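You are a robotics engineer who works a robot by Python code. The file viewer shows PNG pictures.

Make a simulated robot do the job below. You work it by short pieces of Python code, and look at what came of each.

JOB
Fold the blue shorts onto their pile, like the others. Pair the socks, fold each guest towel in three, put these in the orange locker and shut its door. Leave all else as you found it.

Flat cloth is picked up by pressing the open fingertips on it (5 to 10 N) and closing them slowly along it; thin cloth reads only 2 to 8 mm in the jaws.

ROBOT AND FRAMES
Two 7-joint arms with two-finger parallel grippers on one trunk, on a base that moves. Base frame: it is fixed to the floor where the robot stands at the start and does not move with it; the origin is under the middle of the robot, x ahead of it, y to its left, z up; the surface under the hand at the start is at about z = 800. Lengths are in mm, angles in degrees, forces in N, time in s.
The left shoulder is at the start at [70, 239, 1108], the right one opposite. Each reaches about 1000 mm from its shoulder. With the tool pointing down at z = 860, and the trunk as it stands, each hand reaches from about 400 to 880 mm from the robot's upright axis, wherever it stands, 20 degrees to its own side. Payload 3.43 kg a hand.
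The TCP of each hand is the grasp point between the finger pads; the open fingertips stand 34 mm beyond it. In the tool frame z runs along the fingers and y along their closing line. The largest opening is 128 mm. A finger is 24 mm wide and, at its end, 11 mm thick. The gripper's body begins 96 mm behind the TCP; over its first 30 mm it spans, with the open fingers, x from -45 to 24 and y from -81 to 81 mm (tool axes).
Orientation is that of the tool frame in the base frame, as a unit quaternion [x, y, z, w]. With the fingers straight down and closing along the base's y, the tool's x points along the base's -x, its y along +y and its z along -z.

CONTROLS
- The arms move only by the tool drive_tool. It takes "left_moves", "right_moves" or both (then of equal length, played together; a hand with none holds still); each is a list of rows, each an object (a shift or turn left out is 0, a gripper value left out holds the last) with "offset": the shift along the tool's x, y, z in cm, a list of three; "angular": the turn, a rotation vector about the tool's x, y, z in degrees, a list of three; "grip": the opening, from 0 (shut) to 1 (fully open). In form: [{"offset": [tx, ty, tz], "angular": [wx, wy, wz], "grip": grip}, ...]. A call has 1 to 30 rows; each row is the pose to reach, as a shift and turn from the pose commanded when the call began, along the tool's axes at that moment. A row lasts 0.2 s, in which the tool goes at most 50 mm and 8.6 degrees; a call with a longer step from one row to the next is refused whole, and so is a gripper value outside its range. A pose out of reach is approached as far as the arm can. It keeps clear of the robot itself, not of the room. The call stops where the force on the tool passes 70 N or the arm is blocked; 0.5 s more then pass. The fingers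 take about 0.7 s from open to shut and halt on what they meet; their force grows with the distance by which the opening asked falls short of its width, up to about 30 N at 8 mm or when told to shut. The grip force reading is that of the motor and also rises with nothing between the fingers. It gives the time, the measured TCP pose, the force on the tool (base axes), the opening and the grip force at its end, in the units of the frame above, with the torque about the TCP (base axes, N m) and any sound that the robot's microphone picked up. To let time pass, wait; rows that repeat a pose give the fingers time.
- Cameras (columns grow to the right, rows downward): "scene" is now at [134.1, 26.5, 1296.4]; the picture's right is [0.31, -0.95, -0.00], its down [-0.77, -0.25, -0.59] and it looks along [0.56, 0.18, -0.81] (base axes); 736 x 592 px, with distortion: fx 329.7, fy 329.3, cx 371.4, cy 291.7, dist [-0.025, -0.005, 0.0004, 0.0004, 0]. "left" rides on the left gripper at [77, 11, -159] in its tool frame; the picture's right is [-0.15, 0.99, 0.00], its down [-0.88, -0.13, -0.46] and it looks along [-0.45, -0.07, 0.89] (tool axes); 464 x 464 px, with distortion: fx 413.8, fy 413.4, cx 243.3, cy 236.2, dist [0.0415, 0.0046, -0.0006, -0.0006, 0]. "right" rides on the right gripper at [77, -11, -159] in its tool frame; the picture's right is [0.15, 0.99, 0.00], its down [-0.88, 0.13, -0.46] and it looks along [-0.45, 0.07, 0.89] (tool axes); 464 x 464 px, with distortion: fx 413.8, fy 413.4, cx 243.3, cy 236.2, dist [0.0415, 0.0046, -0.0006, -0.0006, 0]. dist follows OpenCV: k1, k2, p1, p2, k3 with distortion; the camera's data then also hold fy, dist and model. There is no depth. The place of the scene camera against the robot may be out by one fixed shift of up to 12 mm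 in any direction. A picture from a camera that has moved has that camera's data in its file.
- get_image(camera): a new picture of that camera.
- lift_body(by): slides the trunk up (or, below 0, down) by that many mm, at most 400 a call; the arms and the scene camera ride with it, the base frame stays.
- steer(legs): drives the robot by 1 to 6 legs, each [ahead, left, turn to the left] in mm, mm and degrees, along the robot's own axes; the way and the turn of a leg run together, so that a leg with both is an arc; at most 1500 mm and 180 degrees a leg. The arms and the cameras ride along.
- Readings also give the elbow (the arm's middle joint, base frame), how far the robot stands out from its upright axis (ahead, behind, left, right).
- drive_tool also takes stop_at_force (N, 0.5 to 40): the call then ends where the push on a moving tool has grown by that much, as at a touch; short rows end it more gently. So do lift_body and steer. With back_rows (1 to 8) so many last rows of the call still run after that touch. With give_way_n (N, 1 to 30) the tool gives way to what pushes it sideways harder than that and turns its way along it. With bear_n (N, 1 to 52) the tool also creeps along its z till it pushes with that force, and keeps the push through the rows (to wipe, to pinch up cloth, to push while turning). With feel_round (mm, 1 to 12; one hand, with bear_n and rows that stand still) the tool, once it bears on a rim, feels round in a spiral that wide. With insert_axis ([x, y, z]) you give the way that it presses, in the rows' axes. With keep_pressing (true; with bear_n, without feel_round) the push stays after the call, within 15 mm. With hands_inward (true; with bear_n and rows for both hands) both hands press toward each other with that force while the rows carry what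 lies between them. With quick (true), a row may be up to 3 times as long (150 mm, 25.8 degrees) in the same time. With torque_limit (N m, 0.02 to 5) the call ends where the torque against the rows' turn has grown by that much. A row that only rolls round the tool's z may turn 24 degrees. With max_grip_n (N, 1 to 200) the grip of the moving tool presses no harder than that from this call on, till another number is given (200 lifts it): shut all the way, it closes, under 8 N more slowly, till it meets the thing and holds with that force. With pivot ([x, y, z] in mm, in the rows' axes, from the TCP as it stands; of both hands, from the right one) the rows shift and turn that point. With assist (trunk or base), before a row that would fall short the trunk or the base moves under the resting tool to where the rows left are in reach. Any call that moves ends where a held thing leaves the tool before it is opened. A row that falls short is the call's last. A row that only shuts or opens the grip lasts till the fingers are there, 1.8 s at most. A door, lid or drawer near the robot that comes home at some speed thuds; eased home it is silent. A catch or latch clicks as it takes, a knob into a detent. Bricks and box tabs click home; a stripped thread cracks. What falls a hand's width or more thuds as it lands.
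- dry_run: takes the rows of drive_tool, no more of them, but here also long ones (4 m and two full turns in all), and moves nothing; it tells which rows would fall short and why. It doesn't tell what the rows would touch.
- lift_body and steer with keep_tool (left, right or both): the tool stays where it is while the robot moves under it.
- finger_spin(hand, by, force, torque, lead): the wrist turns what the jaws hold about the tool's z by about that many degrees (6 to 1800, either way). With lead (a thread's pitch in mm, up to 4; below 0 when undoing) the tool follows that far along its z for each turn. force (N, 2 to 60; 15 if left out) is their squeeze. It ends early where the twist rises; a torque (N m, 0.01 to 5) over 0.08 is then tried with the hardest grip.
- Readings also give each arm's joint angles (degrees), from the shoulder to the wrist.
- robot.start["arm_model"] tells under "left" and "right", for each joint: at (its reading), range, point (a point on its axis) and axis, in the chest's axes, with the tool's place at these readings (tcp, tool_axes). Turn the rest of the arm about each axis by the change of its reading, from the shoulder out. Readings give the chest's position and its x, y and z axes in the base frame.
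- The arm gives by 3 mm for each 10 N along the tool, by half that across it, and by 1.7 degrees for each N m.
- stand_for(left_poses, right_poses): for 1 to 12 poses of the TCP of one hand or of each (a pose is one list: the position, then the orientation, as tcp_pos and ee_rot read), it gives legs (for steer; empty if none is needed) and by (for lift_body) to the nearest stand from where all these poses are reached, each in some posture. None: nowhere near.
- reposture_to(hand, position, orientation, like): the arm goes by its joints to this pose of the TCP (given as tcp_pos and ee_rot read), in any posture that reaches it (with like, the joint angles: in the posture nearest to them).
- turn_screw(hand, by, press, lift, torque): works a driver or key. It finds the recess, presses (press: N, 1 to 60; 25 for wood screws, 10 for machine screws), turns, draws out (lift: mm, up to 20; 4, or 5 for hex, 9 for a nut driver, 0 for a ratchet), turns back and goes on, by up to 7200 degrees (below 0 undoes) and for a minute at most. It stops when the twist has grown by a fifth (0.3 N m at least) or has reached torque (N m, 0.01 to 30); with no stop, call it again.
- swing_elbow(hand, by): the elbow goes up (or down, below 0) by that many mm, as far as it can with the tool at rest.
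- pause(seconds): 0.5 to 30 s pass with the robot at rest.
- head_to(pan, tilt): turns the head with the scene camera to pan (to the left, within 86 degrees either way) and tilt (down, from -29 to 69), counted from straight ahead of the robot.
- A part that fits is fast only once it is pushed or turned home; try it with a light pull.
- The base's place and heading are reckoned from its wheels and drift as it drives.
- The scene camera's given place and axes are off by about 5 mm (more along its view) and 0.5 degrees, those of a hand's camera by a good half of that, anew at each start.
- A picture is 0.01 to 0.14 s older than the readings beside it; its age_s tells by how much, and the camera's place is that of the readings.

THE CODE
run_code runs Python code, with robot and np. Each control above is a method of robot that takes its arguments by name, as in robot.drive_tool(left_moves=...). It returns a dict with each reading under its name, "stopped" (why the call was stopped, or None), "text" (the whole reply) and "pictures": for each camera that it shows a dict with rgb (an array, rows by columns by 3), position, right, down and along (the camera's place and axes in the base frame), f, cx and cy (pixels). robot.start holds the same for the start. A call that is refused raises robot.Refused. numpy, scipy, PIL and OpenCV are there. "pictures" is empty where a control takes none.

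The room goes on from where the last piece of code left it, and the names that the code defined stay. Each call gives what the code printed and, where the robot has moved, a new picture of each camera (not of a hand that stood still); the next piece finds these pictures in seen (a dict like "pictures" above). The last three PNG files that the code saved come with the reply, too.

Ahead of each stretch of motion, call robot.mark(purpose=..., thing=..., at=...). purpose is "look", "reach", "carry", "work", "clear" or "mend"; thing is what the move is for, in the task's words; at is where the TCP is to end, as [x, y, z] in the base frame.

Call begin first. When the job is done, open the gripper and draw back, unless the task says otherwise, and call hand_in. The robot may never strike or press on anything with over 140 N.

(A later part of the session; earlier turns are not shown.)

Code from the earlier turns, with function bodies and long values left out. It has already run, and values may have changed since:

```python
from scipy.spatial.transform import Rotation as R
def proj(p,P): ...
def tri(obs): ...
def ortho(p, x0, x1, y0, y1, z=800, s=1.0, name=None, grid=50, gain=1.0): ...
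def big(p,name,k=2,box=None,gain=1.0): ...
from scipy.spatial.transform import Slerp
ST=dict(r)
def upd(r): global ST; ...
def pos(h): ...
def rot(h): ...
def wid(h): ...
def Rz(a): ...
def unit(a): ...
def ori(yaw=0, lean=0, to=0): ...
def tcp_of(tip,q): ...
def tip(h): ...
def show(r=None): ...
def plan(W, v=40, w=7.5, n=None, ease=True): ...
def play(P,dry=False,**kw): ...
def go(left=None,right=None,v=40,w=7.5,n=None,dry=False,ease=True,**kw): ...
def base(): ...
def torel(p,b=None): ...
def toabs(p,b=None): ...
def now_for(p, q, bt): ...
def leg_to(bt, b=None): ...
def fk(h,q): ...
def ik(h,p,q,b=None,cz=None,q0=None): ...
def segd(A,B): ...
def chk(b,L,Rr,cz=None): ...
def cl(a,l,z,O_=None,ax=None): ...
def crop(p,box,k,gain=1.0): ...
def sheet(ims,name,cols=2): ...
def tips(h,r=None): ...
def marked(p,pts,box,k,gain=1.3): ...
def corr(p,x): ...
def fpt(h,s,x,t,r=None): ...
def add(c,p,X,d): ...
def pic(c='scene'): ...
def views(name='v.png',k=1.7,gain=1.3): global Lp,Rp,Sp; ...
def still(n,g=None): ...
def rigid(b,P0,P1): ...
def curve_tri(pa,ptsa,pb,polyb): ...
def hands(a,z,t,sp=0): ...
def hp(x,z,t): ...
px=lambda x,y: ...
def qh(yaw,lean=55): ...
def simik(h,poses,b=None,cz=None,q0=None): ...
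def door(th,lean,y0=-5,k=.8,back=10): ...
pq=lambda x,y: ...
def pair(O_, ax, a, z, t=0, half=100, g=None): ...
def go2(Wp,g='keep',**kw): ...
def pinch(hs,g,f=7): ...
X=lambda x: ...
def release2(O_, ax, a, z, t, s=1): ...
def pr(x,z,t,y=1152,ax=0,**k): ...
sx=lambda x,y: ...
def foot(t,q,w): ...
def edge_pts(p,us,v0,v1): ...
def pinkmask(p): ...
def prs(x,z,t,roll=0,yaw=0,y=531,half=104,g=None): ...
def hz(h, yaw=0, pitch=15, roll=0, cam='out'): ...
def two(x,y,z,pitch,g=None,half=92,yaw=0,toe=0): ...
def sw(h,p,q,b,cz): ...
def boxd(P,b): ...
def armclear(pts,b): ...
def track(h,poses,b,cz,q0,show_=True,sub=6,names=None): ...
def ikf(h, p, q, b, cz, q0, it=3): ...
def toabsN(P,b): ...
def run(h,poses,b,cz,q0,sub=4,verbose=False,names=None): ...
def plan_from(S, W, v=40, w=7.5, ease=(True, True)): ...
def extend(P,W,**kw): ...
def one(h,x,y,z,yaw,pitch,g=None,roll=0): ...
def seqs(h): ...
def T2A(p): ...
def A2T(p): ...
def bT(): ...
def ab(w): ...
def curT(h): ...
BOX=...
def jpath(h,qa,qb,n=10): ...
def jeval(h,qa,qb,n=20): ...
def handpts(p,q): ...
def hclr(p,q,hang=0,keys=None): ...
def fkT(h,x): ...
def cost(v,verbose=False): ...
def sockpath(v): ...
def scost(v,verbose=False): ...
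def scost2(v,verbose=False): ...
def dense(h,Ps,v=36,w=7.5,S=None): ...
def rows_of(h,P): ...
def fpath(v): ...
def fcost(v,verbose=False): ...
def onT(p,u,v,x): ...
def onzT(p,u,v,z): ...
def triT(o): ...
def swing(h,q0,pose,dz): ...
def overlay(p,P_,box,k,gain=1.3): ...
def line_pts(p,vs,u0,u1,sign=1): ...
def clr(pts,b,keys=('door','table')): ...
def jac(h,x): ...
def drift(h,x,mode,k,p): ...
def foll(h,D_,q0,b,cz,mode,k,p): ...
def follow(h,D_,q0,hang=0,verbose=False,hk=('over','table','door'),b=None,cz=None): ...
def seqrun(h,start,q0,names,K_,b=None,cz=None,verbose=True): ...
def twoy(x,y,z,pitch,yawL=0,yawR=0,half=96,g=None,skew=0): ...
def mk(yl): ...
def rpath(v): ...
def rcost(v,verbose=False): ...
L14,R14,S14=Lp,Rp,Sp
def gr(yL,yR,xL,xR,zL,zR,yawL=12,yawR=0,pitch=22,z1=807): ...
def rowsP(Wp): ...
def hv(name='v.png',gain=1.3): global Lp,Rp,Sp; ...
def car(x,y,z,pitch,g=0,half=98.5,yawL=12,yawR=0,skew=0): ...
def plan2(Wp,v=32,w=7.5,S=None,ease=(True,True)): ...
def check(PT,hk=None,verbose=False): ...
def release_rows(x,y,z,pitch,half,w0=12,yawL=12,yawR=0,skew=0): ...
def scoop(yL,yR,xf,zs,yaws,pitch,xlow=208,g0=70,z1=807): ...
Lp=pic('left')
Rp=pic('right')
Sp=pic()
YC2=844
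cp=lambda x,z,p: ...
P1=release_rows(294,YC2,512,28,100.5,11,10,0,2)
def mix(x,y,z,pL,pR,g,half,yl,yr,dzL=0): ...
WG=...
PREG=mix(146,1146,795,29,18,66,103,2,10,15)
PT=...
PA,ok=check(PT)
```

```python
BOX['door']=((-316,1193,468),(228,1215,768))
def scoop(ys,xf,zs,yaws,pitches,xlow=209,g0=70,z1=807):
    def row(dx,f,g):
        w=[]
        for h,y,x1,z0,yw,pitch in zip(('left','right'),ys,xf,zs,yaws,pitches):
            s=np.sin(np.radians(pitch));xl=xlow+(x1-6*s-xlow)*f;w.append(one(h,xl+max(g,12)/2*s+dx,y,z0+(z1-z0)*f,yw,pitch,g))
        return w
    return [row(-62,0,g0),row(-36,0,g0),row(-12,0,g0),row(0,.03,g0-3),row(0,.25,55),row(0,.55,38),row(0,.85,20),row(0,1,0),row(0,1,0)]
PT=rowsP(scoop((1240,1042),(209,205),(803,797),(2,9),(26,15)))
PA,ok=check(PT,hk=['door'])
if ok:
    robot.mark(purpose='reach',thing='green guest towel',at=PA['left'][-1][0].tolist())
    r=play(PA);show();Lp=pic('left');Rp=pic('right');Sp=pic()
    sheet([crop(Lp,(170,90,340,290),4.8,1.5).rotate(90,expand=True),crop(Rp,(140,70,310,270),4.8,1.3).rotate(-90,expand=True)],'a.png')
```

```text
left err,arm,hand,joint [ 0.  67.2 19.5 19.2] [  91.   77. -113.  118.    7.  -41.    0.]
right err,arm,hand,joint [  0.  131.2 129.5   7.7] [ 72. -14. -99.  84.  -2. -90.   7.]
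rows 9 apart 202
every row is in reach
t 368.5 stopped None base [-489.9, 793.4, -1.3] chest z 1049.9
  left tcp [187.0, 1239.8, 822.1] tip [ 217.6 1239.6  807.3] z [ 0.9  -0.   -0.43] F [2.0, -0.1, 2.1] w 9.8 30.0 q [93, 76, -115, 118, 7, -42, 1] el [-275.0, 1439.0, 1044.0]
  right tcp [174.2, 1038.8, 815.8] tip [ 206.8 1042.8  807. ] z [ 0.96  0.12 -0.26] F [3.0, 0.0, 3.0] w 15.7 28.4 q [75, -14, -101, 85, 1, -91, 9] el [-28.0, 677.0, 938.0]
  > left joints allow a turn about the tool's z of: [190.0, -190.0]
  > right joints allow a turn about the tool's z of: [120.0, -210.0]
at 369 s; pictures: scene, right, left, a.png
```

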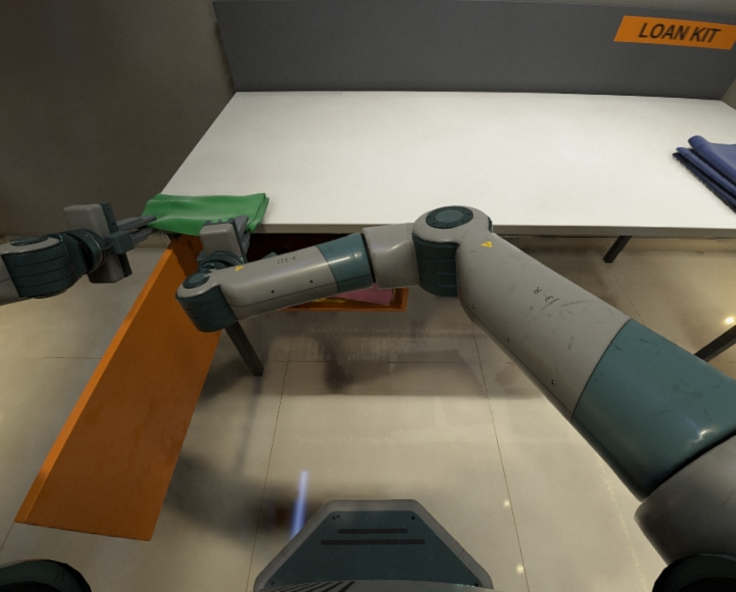

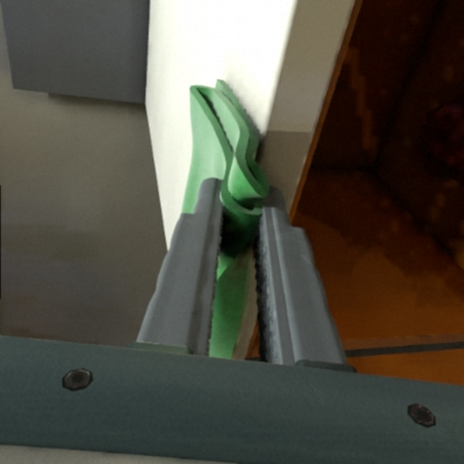

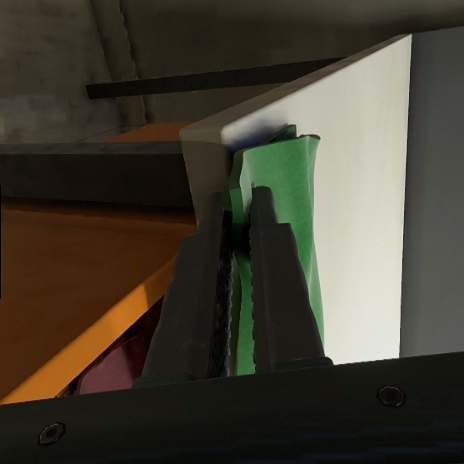

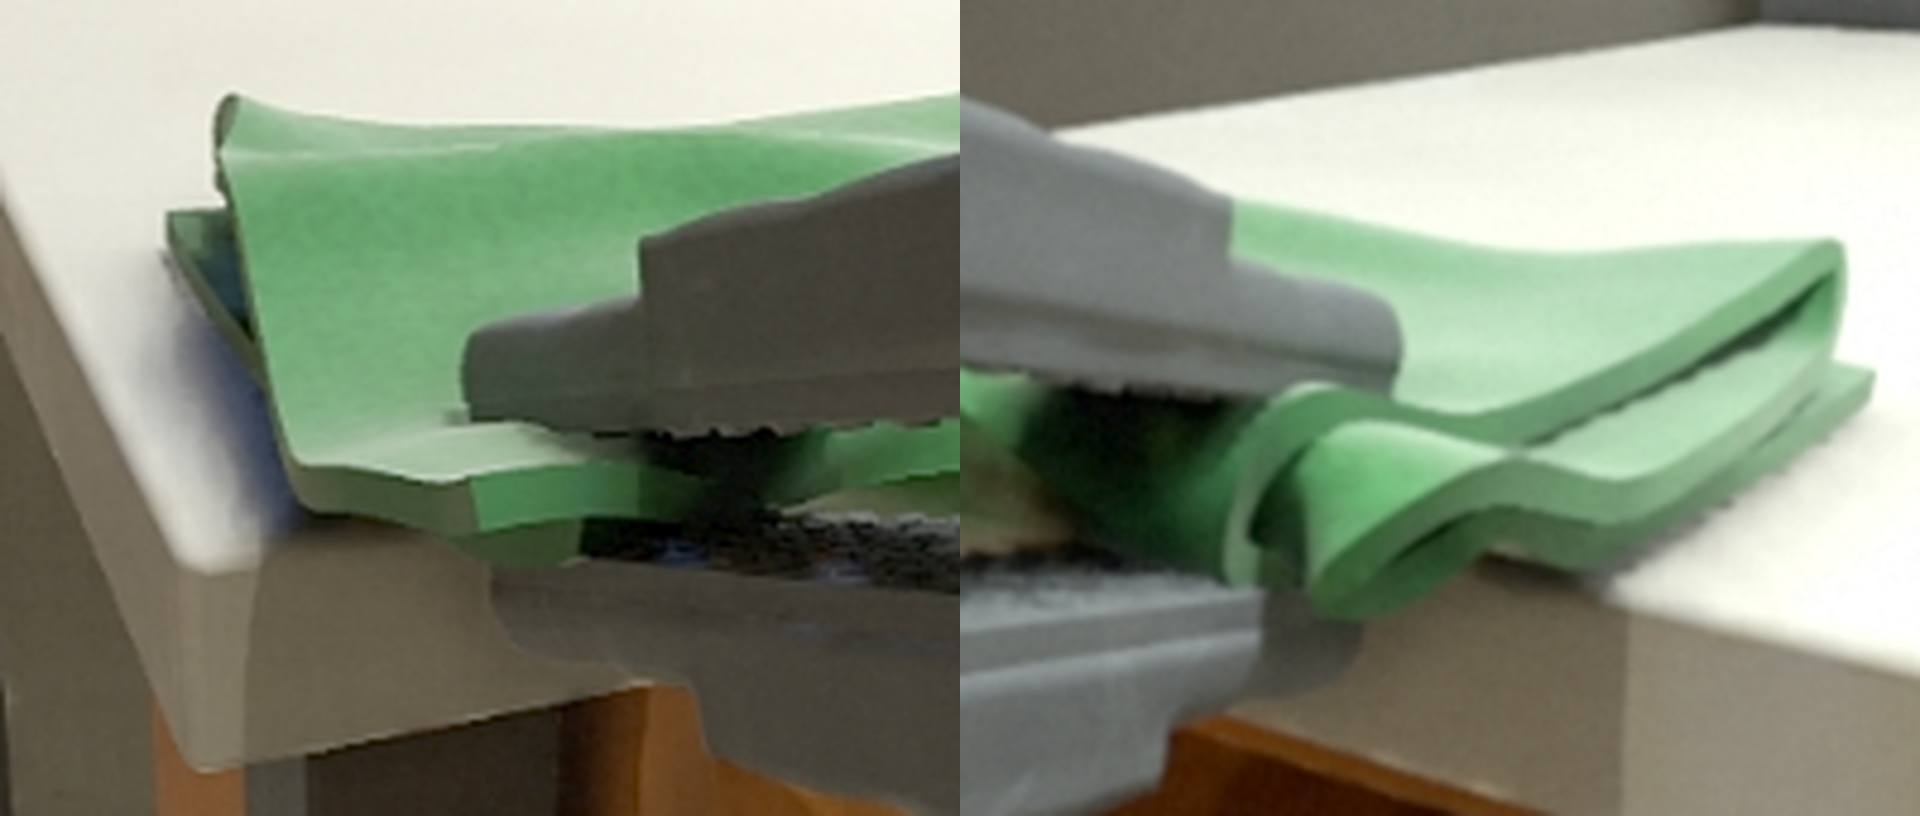

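```python
YC3=840
cg=lambda x,y,z,pL,pR,yl,yr:[one('left',x+2,y+99,z,yl,pL,0),one('right',x-2,y-99,z,yr,pR,0)]
PT=plan2([cg(203,1141,845,28,22,2,9),cg(184,1140,890,33,31,2,9),cg(165,1122,895,35,34,3,8),cg(160,1020,882,35,33,6,6),cg(162,900,785,28,27,10,3),cg(174,850,695,18,18,11,1),cg(198,YC3,652,11,11,11,0)],v=30)
for h in PT: PT[h]=[(p,q,0) for p,q,_ in PT[h]]
PA,ok=check(PT,hk=['door','lockR','lockL','ceil','floor'])
if ok:
    robot.mark(purpose='carry',thing='green guest towel',at=PA['left'][-1][0].tolist())
    r=play(PA);show();hv();big(Sp,'s.png',4,box=(220,200,460,400),gain=1.4)
```

```text
left err,arm,hand,joint [ 0.  54.2 33.5  7.2] [  67.   26. -122.  108.  -18. -100.   33.]
right err,arm,hand,joint [  0.  148.9  45.7   8.9] [  67.   15. -121.  104.  -17.  -98.   30.]
rows 21 apart 148
every row is in reach
t 373.2 stopped None base [-489.9, 793.4, -1.3] chest z 1049.6
  left tcp [164.8, 933.9, 658.4] tip [197.7 939.4 651.6] z [ 0.97  0.16 -0.2 ] F [1.3, -1.2, 1.0] w 9.4 28.6 q [68, 25, -121, 108, -17, -100, 32] el [-47.0, 1183.0, 886.0]
  right tcp [153.3, 743.4, 657.7] tip [186.7 742.3 651.3] z [ 0.98 -0.03 -0.19] F [2.8, -0.2, 2.9] w 15.4 27.4 q [62, 18, -113, 104, -23, -95, 22] el [-65.0, 442.0, 841.0]
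  > left joints allow a turn about the tool's z of: [230.0, -220.0]
  > right joints allow a turn about the tool's z of: [220.0, -230.0]
at 374 s; pictures: scene, right, left, v.png, s.png
```

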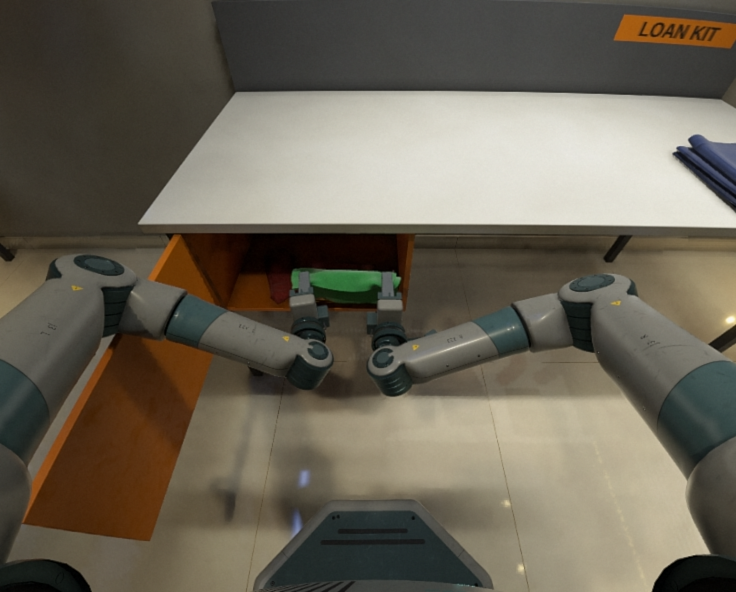

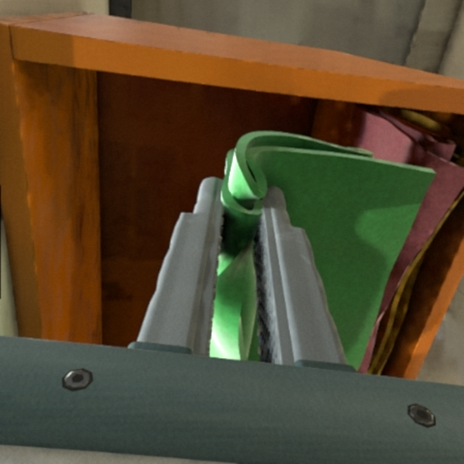

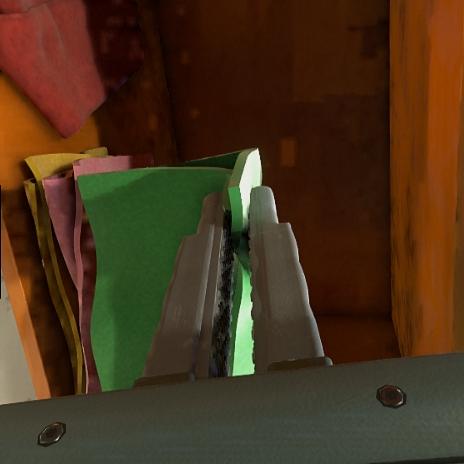

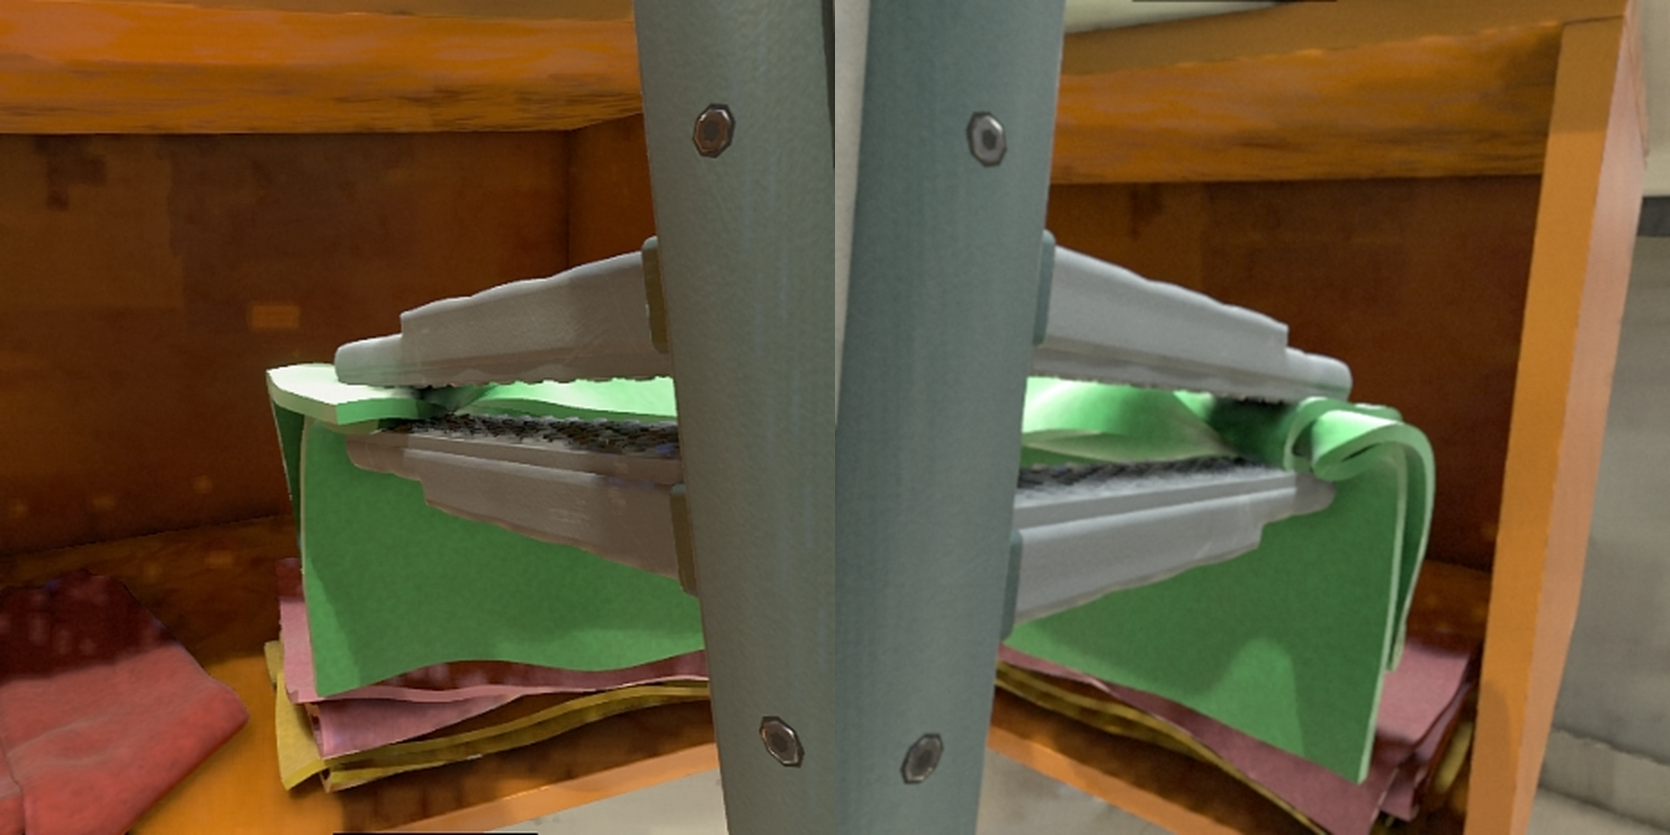

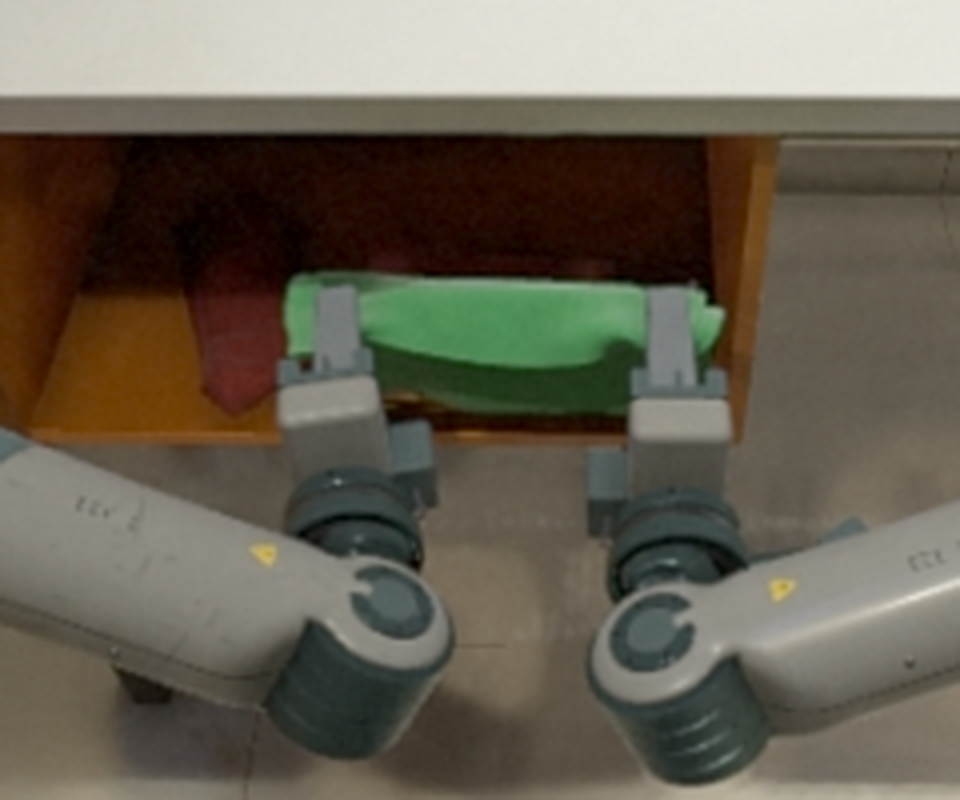

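```python
print([(onT(Lp,77,177,x).round(),onT(Rp,435,171,x).round()) for x in(203,212)])
cq=lambda x,z,p:cg(x,YC3,z,p,p,11,0)
PT=plan2([cq(300,642,7),cq(400,634,6),cq(396,615,8),cq(356,572,17),cq(313,537,25),cq(298,527,28)],v=24)
for h in PT: PT[h]=[(p,q,0) for p,q,_ in PT[h]]
PA,ok=check(PT)
if ok:
    robot.mark(purpose='carry',thing='green guest towel',at=PA['left'][-1][0].tolist())
    r=play(PA);show();hv(gain=1.6);big(Sp,'s.png',4,box=(220,200,460,400),gain=1.5)
```

```text
[(array([203., 963., 563.]), array([203., 719., 547.])), (array([212., 962., 557.]), array([212., 722., 540.]))]
left err,arm,hand,joint [ 0.  51.9 21.7 16.2] [  64.   21. -115.   80.   -3.  -68.   30.]
right err,arm,hand,joint [ 0.  61.6  8.6 21.3] [  60.   12. -110.   76.   -6.  -65.   22.]
rows 17 apart 146
every row is in reach
t 377.7 stopped None base [-489.9, 793.4, -1.3] chest z 1049.0
  left tcp [269.6, 931.2, 543.1] tip [299.6 935.7 527.7] z [ 0.88  0.13 -0.45] F [1.3, -1.0, 0.9] w 9.4 28.4 q [66, 20, -119, 80, -3, -69, 33] el [-40.0, 1141.0, 869.0]
  right tcp [256.4, 739.1, 542.4] tip [286.3 738.  526.3] z [ 0.88 -0.03 -0.47] F [2.8, 0.6, 2.8] w 15.4 27.3 q [62, 13, -110, 77, -5, -66, 22] el [-58.0, 479.0, 837.0]
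  > left joints allow a turn about the tool's z of: [220.0, -230.0]
  > right joints allow a turn about the tool's z of: [220.0, -220.0]
at 378 s; pictures: scene, right, left, v.png, s.png
```

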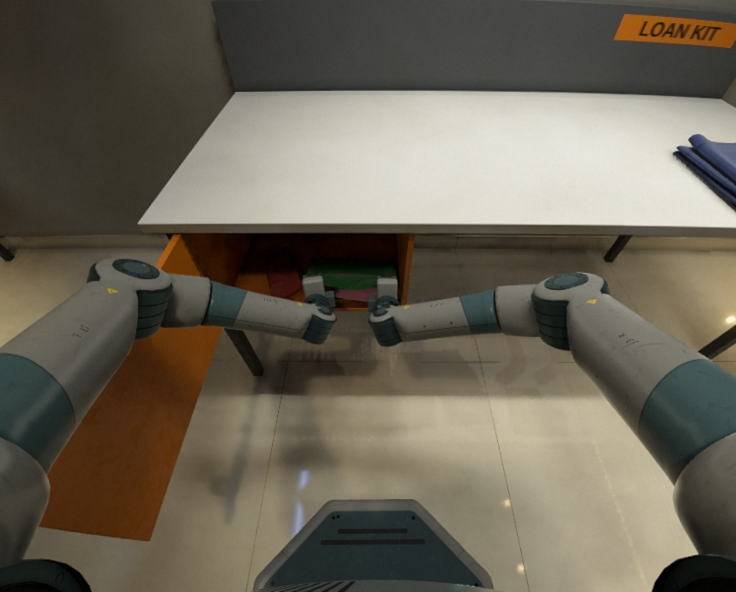

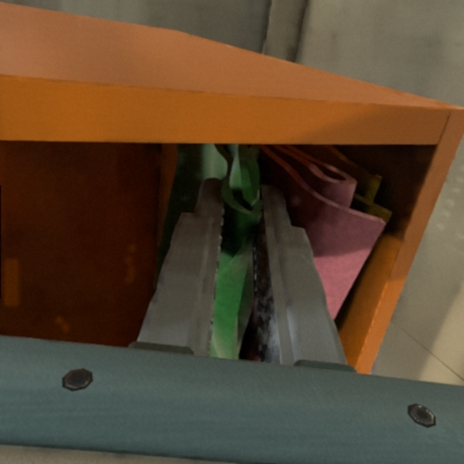

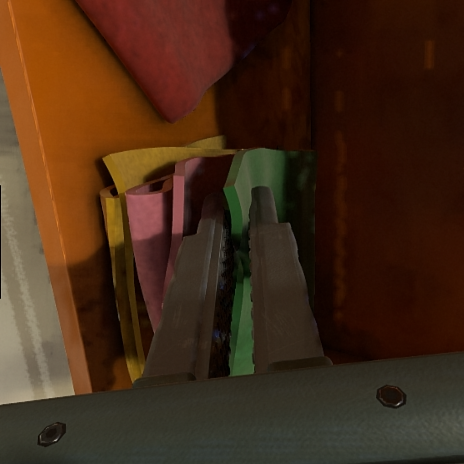

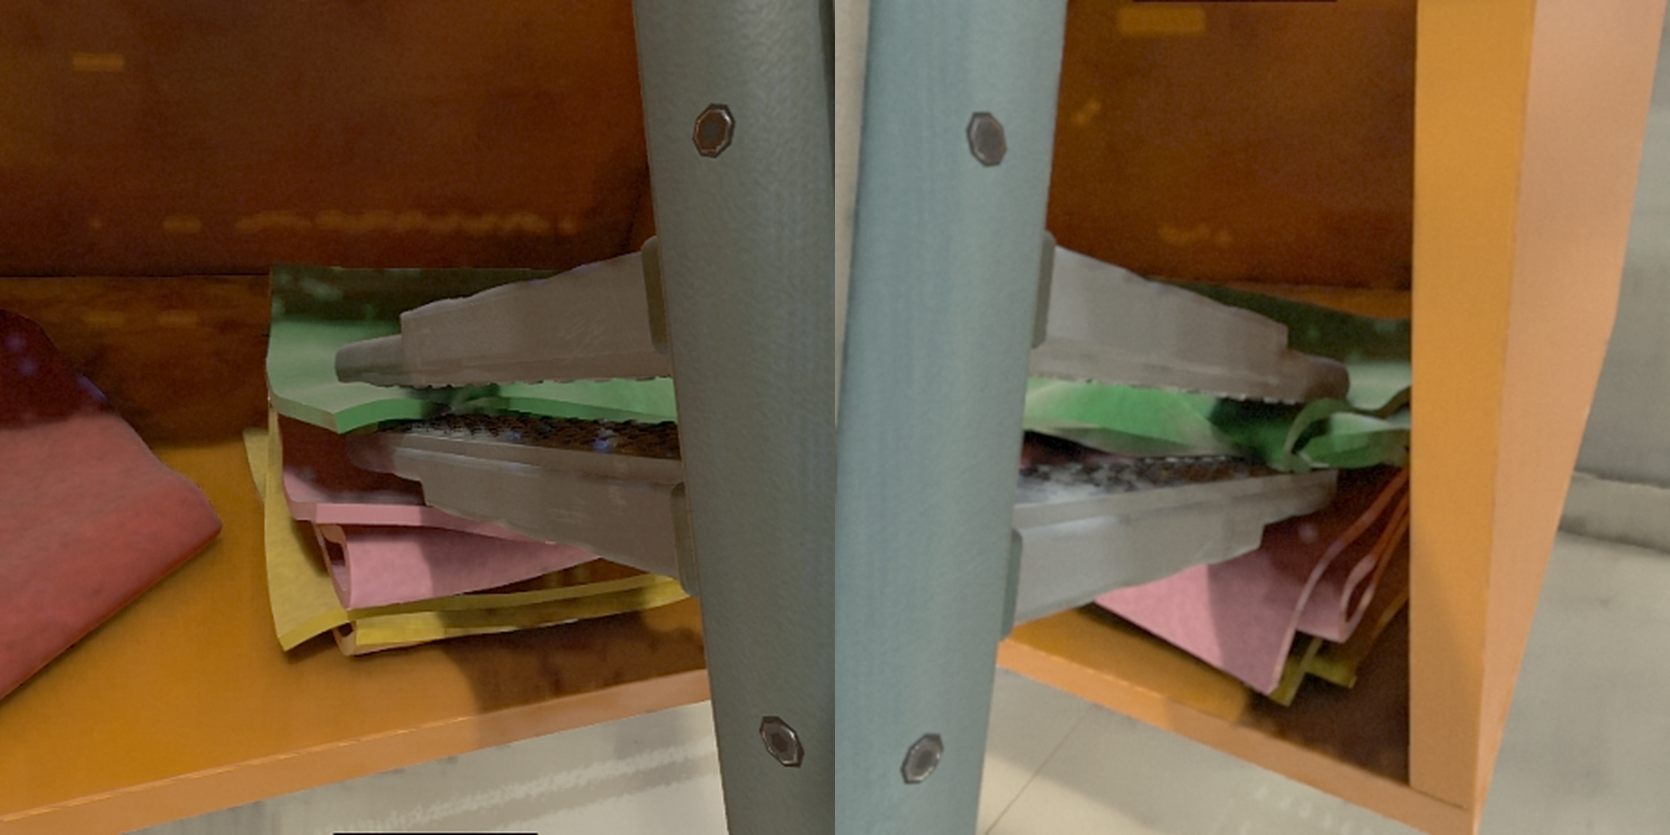

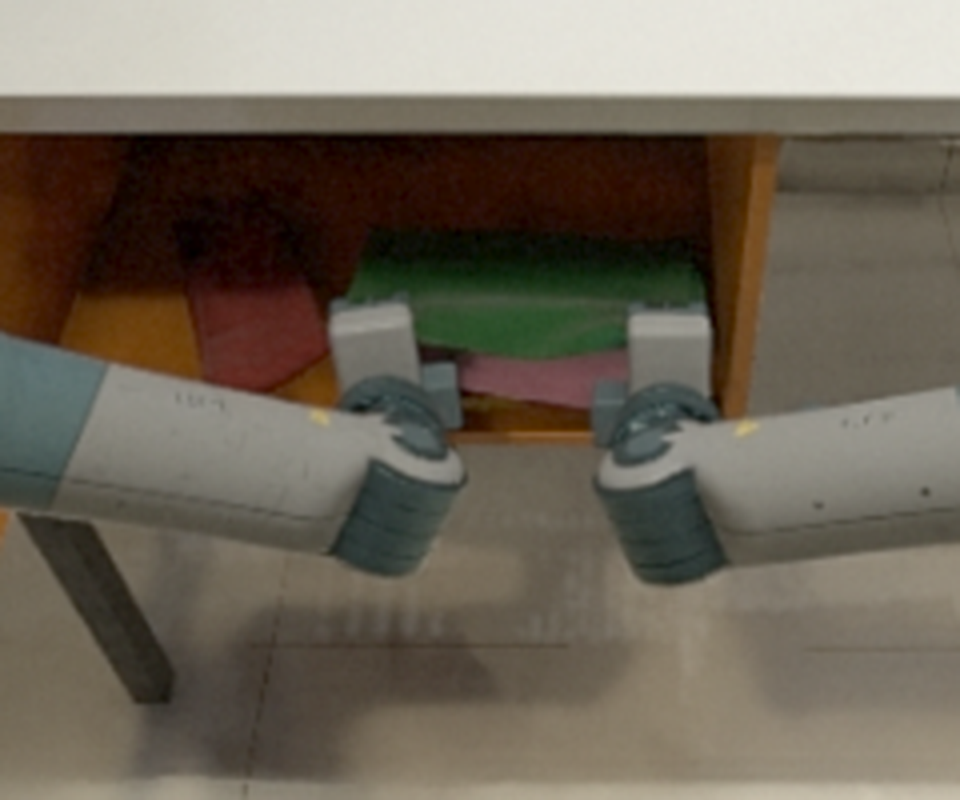

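```python
P1=release_rows(298,YC3,529,28,99,12,11,0,2)
PT=extend(P1,rowsP([mix(190,836,600,28,28,42,100,12,0)]),v=36,ease=(False,True))
PA,ok=check(PT)
if ok:
    robot.mark(purpose='clear',thing='green guest towel',at=PA['left'][-1][0].tolist())
    r=play(PA);show();hv(gain=1.6);big(Sp,'s.png',4,box=(220,200,460,400),gain=1.5)
```

```text
left err,arm,hand,joint [ 0.  52.4 38.6 24.7] [  68.   27. -117.  108.   -2.  -90.   30.]
right err,arm,hand,joint [  0.  114.4  26.4  28.2] [  63.   19. -111.  104.   -5.  -87.   20.]
rows 10 apart 150
every row is in reach
t 381.0 stopped None base [-489.9, 793.4, -1.3] chest z 1049.4
  left tcp [159.2, 932.2, 617.9] tip [188.5 937.6 601.5] z [ 0.86  0.16 -0.48] F [1.2, -0.3, 0.5] w 41.6 0.1 q [70, 26, -118, 109, 0, -90, 31] el [-44.0, 1190.0, 900.0]
  right tcp [150.7, 739.2, 616.1] tip [180.7 738.4 600.1] z [ 0.88 -0.02 -0.47] F [2.4, -0.5, 2.2] w 41.3 0.0 q [64, 19, -111, 105, -5, -87, 21] el [-60.0, 432.0, 858.0]
  > left joints allow a turn about the tool's z of: [230.0, -230.0]
  > right joints allow a turn about the tool's z of: [230.0, -230.0]
at 381 s; pictures: scene, right, left, v.png, s.png
```

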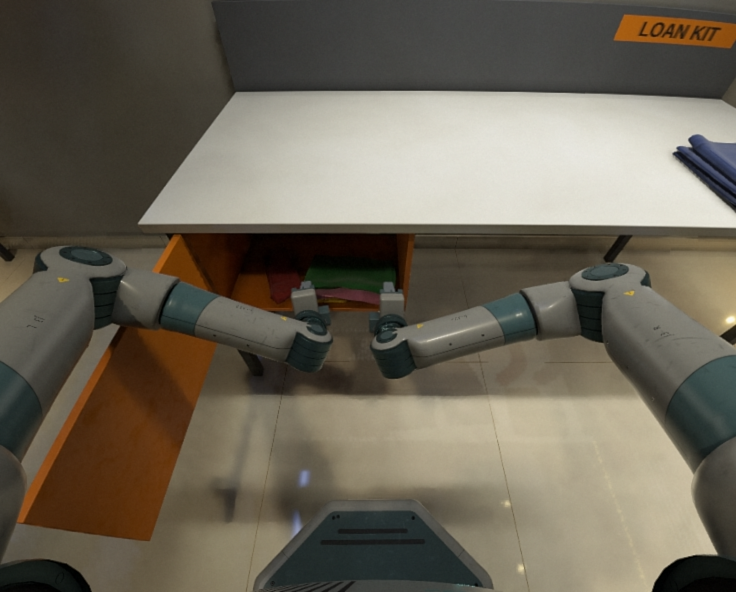

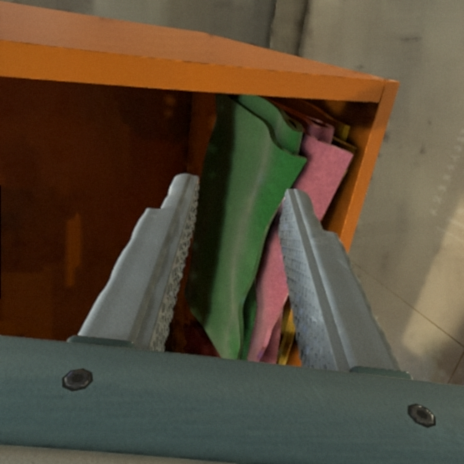

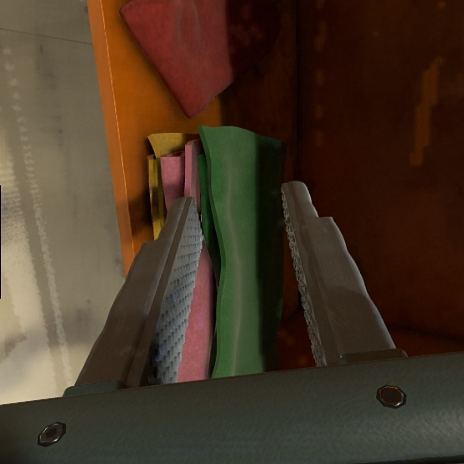

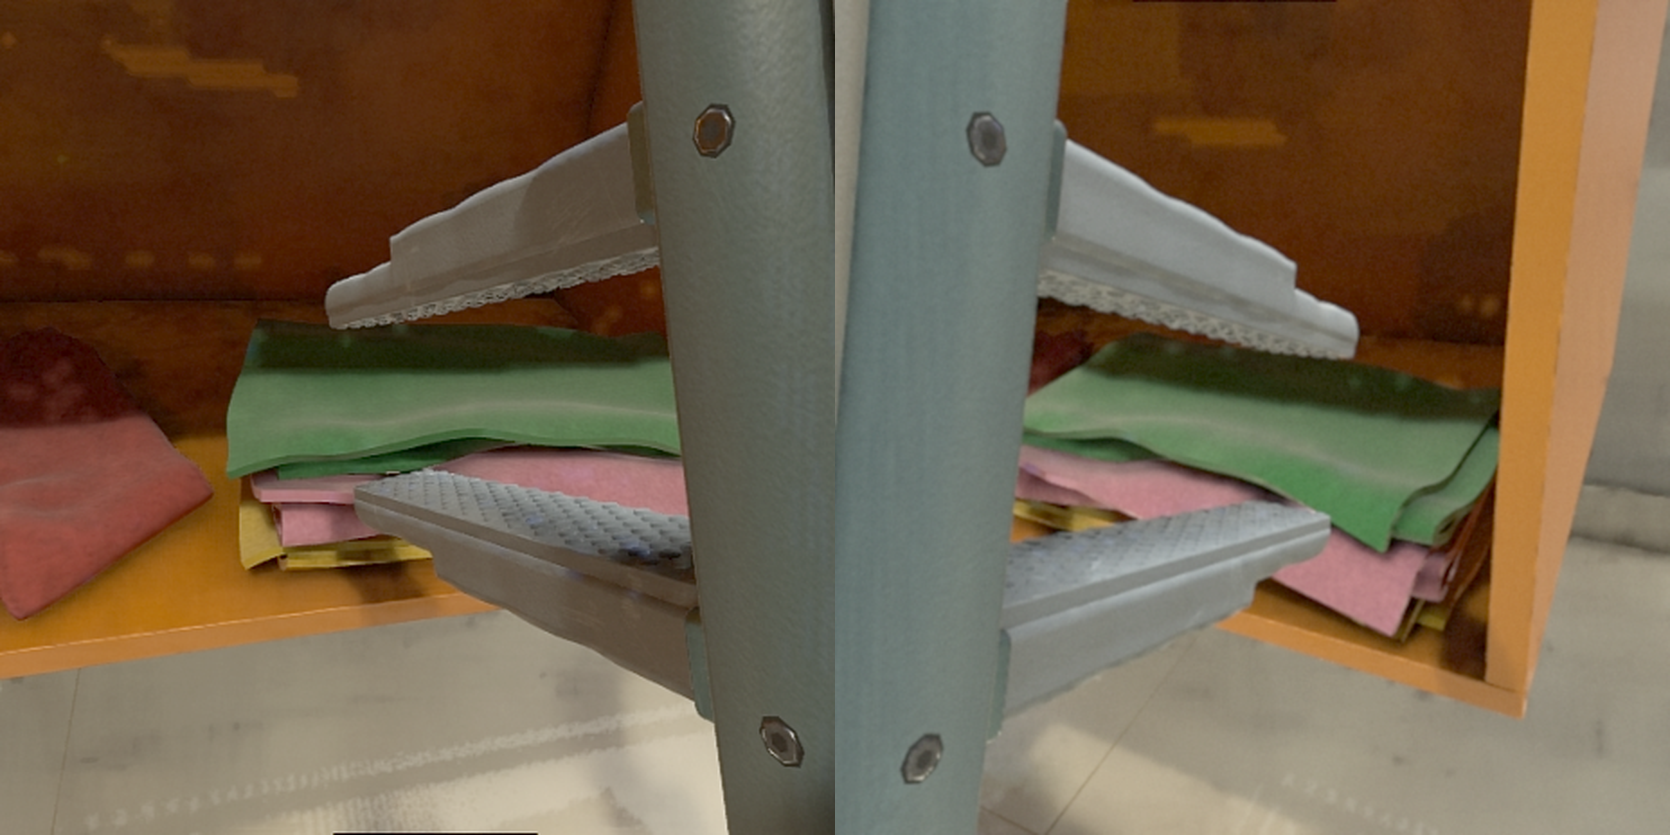

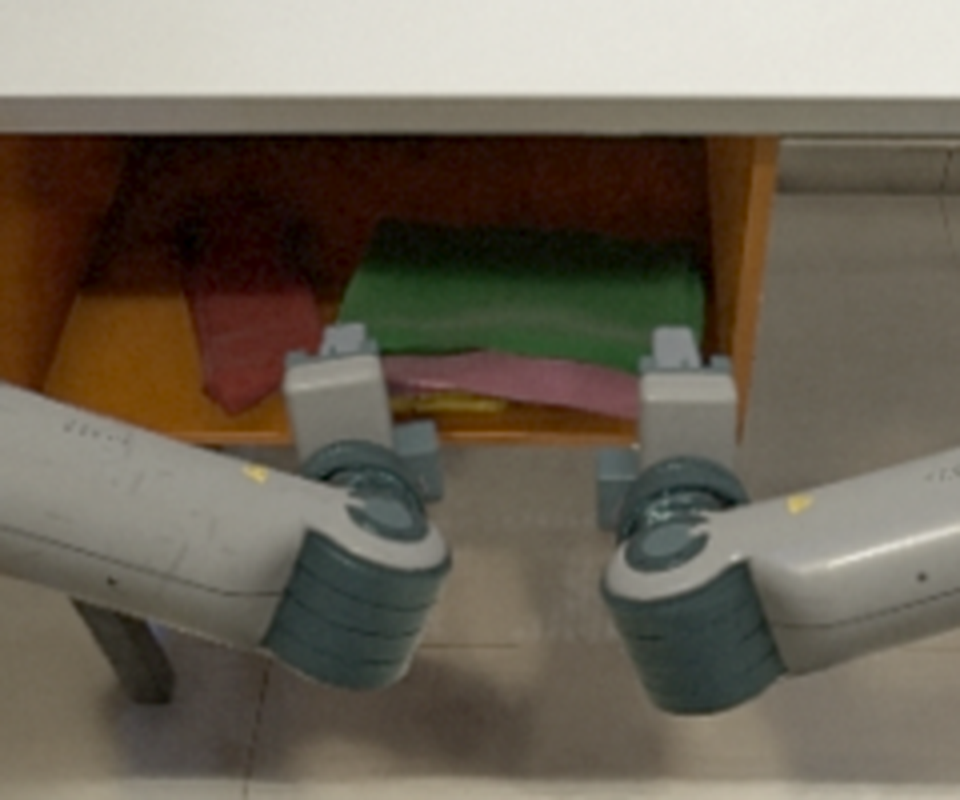

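```python
L17,R17,S17=Lp,Rp,Sp
print('pink R corner',[onzT(Rp,353,152,z).round() for z in(478,482,488)])
print('sock corner',[onzT(Lp,120,11,z).round() for z in(478,484,490)],triT([(Lp,120,11),(Sp,278,303.3)]))
print('floor edge L',[onzT(Lp,u,v,477.5).round() for u,v in[(101,5),(133,250)]],'R',[onzT(Rp,u,v,477.5).round() for u,v in[(379,102),(339,235)]])
HT=np.array([218.,1214,0]);HO=np.array([-38,-474.5,0])
def hpose(th,pitch=55,z=680,cam=1,y0=-5,k=.8,back=10,g=None):
    yw=y0-k*th;q=ori(yw+(180 if cam>0 else 0),90-pitch,yw);p=HT+Rz(-th).apply(HO)+[0,0,z]
    return (p-q.apply([0,0,1])*back,q,g)
b0=bT()
for cam in(1,-1):
  for pitch in(45,60):
    for bx in(-590,-630):
        b=(bx,b0[1],b0[2]);S0_=(curT('left')[0]+[bx-b0[0],0,0],curT('left')[1],None)
        hp=hpose(90,pitch,cam=cam);qm=Slerp([0,1],R.concatenate([S0_[1],hp[1]]))
        W_=[(tcp_of([20,1010,790],qm(.25)),qm(.25),None),(tcp_of([-120,1200,850],qm(.65)),qm(.65),None),(hp[0]-hp[1].apply([0,0,85]),hp[1],None),hp]
        D1=plan_from({'left':S0_},{'left':W_},v=40)['left'];f1=follow('left',D1,ST['left_joint angles'],hk=None,b=b)
        D2=[hpose(t,pitch,cam=cam) for t in np.linspace(90,0,25)];BOXd=BOX['door'];BOX['door']=((5000,5000,0),(5001,5001,1));f2=follow('left',D2,f1[4][-1],hk=None,b=b);BOX['door']=BOXd
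        print(cam,pitch,bx,len(D1),np.round(f1[:4]),f1[4][-1].round(),'| arc',np.round(f2[:4]),f2[4][12].round(),f2[4][-1].round())
```

```text
pink R corner [array([249., 731., 478.]), array([245., 730., 482.]), array([239., 728., 488.])]
sock corner [array([ 251., 1053.,  478.]), array([ 245., 1051.,  484.]), array([ 239., 1049.,  490.])] (array([ 255.9, 1053.5,  472.5]), array([1.1, 1.1]))
floor edge L [array([ 235., 1054.,  478.]), array([235., 889., 478.])] R [array([238., 694., 478.]), array([240., 795., 478.])]
1 45 -590 26 [ 4. 71.  0.  4.] [  42.   99.  -85.  108.  -34.   47. -111.] | arc [  4. 101.   0.  -4.] [  27.   61.  -64.  145. -156.   56.   38.] [  54.    8.  -66.   84. -166.   77.   60.]
1 45 -630 26 [15. 72.  0. 10.] [  52.   95.  -89.  104.  -38.   50. -105.] | arc [  1. 101.   0.   2.] [  40.   61.  -74.  139. -154.   52.   41.] [  60.    7.  -72.   75. -161.   70.   62.]
1 60 -590 27 [  6.  72.   0. -79.] [ 143.  120. -146.  117.   94.  -84. -250.] | arc [  0.  69.   0. -78.] [ 188.  152. -200.  144.   39. -104. -176.] [ 220.  199. -195.   74.  -13.  -89. -166.]
1 60 -630 27 [ 27.  72.   0. -75.] [ 142.   57. -206.  113.    7.   25. -140.] | arc [  0.  69.   0. -59.] [  95.   47. -132.  138.   30.  -48. -110.] [  85.    3. -110.   63.   65.  -55. -111.]
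-1 45 -590 22 [ 0. 72.  0.  5.] [ 104.  104. -133.  108.  129.  -57.  -97.] | arc [  4. 101.   0.  -1.] [  65.   62. -110.  145.    8.  -50.   64.] [ 70.  11. -92.  84.  27. -70.  80.]
-1 45 -630 22 [ 0. 73.  0. 13.] [ 100.   97. -131.  104.  135.  -54.  -99.] | arc [  2. 101.   0.   4.] [  63.   61. -102.  139.   17.  -47.   57.] [ 69.   9. -87.  75.  27. -65.  73.]
-1 60 -590 21 [ 0. 73.  0.  4.] [ 102.  104. -127.  117.  106.  -58.  -75.] | arc [ 0. 69.  0. -2.] [  76.   54. -112.  144.   33.  -60.   59.] [ 78.   8. -96.  74.  52. -67.  71.]
-1 60 -630 21 [ 0. 74.  0. 12.] [ 100.   97. -125.  113.  110.  -55.  -75.] | arc [ 0. 69.  0.  3.] [  78.   54. -109.  138.   39.  -57.   54.] [ 78.   5. -95.  63.  55. -63.  63.]
at 381 s; pictures: none, as the robot has not moved
```

```python
robot.mark(purpose='reach',thing='locker door',at=T2A([-257,1262,690]).tolist())
r=upd(robot.steer(legs=[[-170,0,0]]));show();print(np.round(bT(),1))
hv(gain=1.5);big(Sp,'s.png',2.2,gain=1.4)
```

```text
t 382.8 stopped None base [-661.6, 796.2, -1.1] chest z 1049.5
  left tcp [-12.8, 935.0, 618.5] tip [ 16.5 940.3 602.1] z [ 0.86  0.16 -0.48] F [1.1, 0.2, 0.9] w 41.6 0.1 q [70, 26, -118, 109, 0, -90, 31] el [-215.0, 1193.0, 900.0]
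  right tcp [-21.5, 742.4, 616.7] tip [  8.5 741.6 600.7] z [ 0.88 -0.02 -0.47] F [2.4, -0.6, 2.8] w 41.3 0.0 q [64, 19, -111, 105, -5, -87, 21] el [-231.0, 435.0, 858.0]
[-654.   765.6    0.9]
at 383 s; pictures: scene, right, left, v.png, s.png
```

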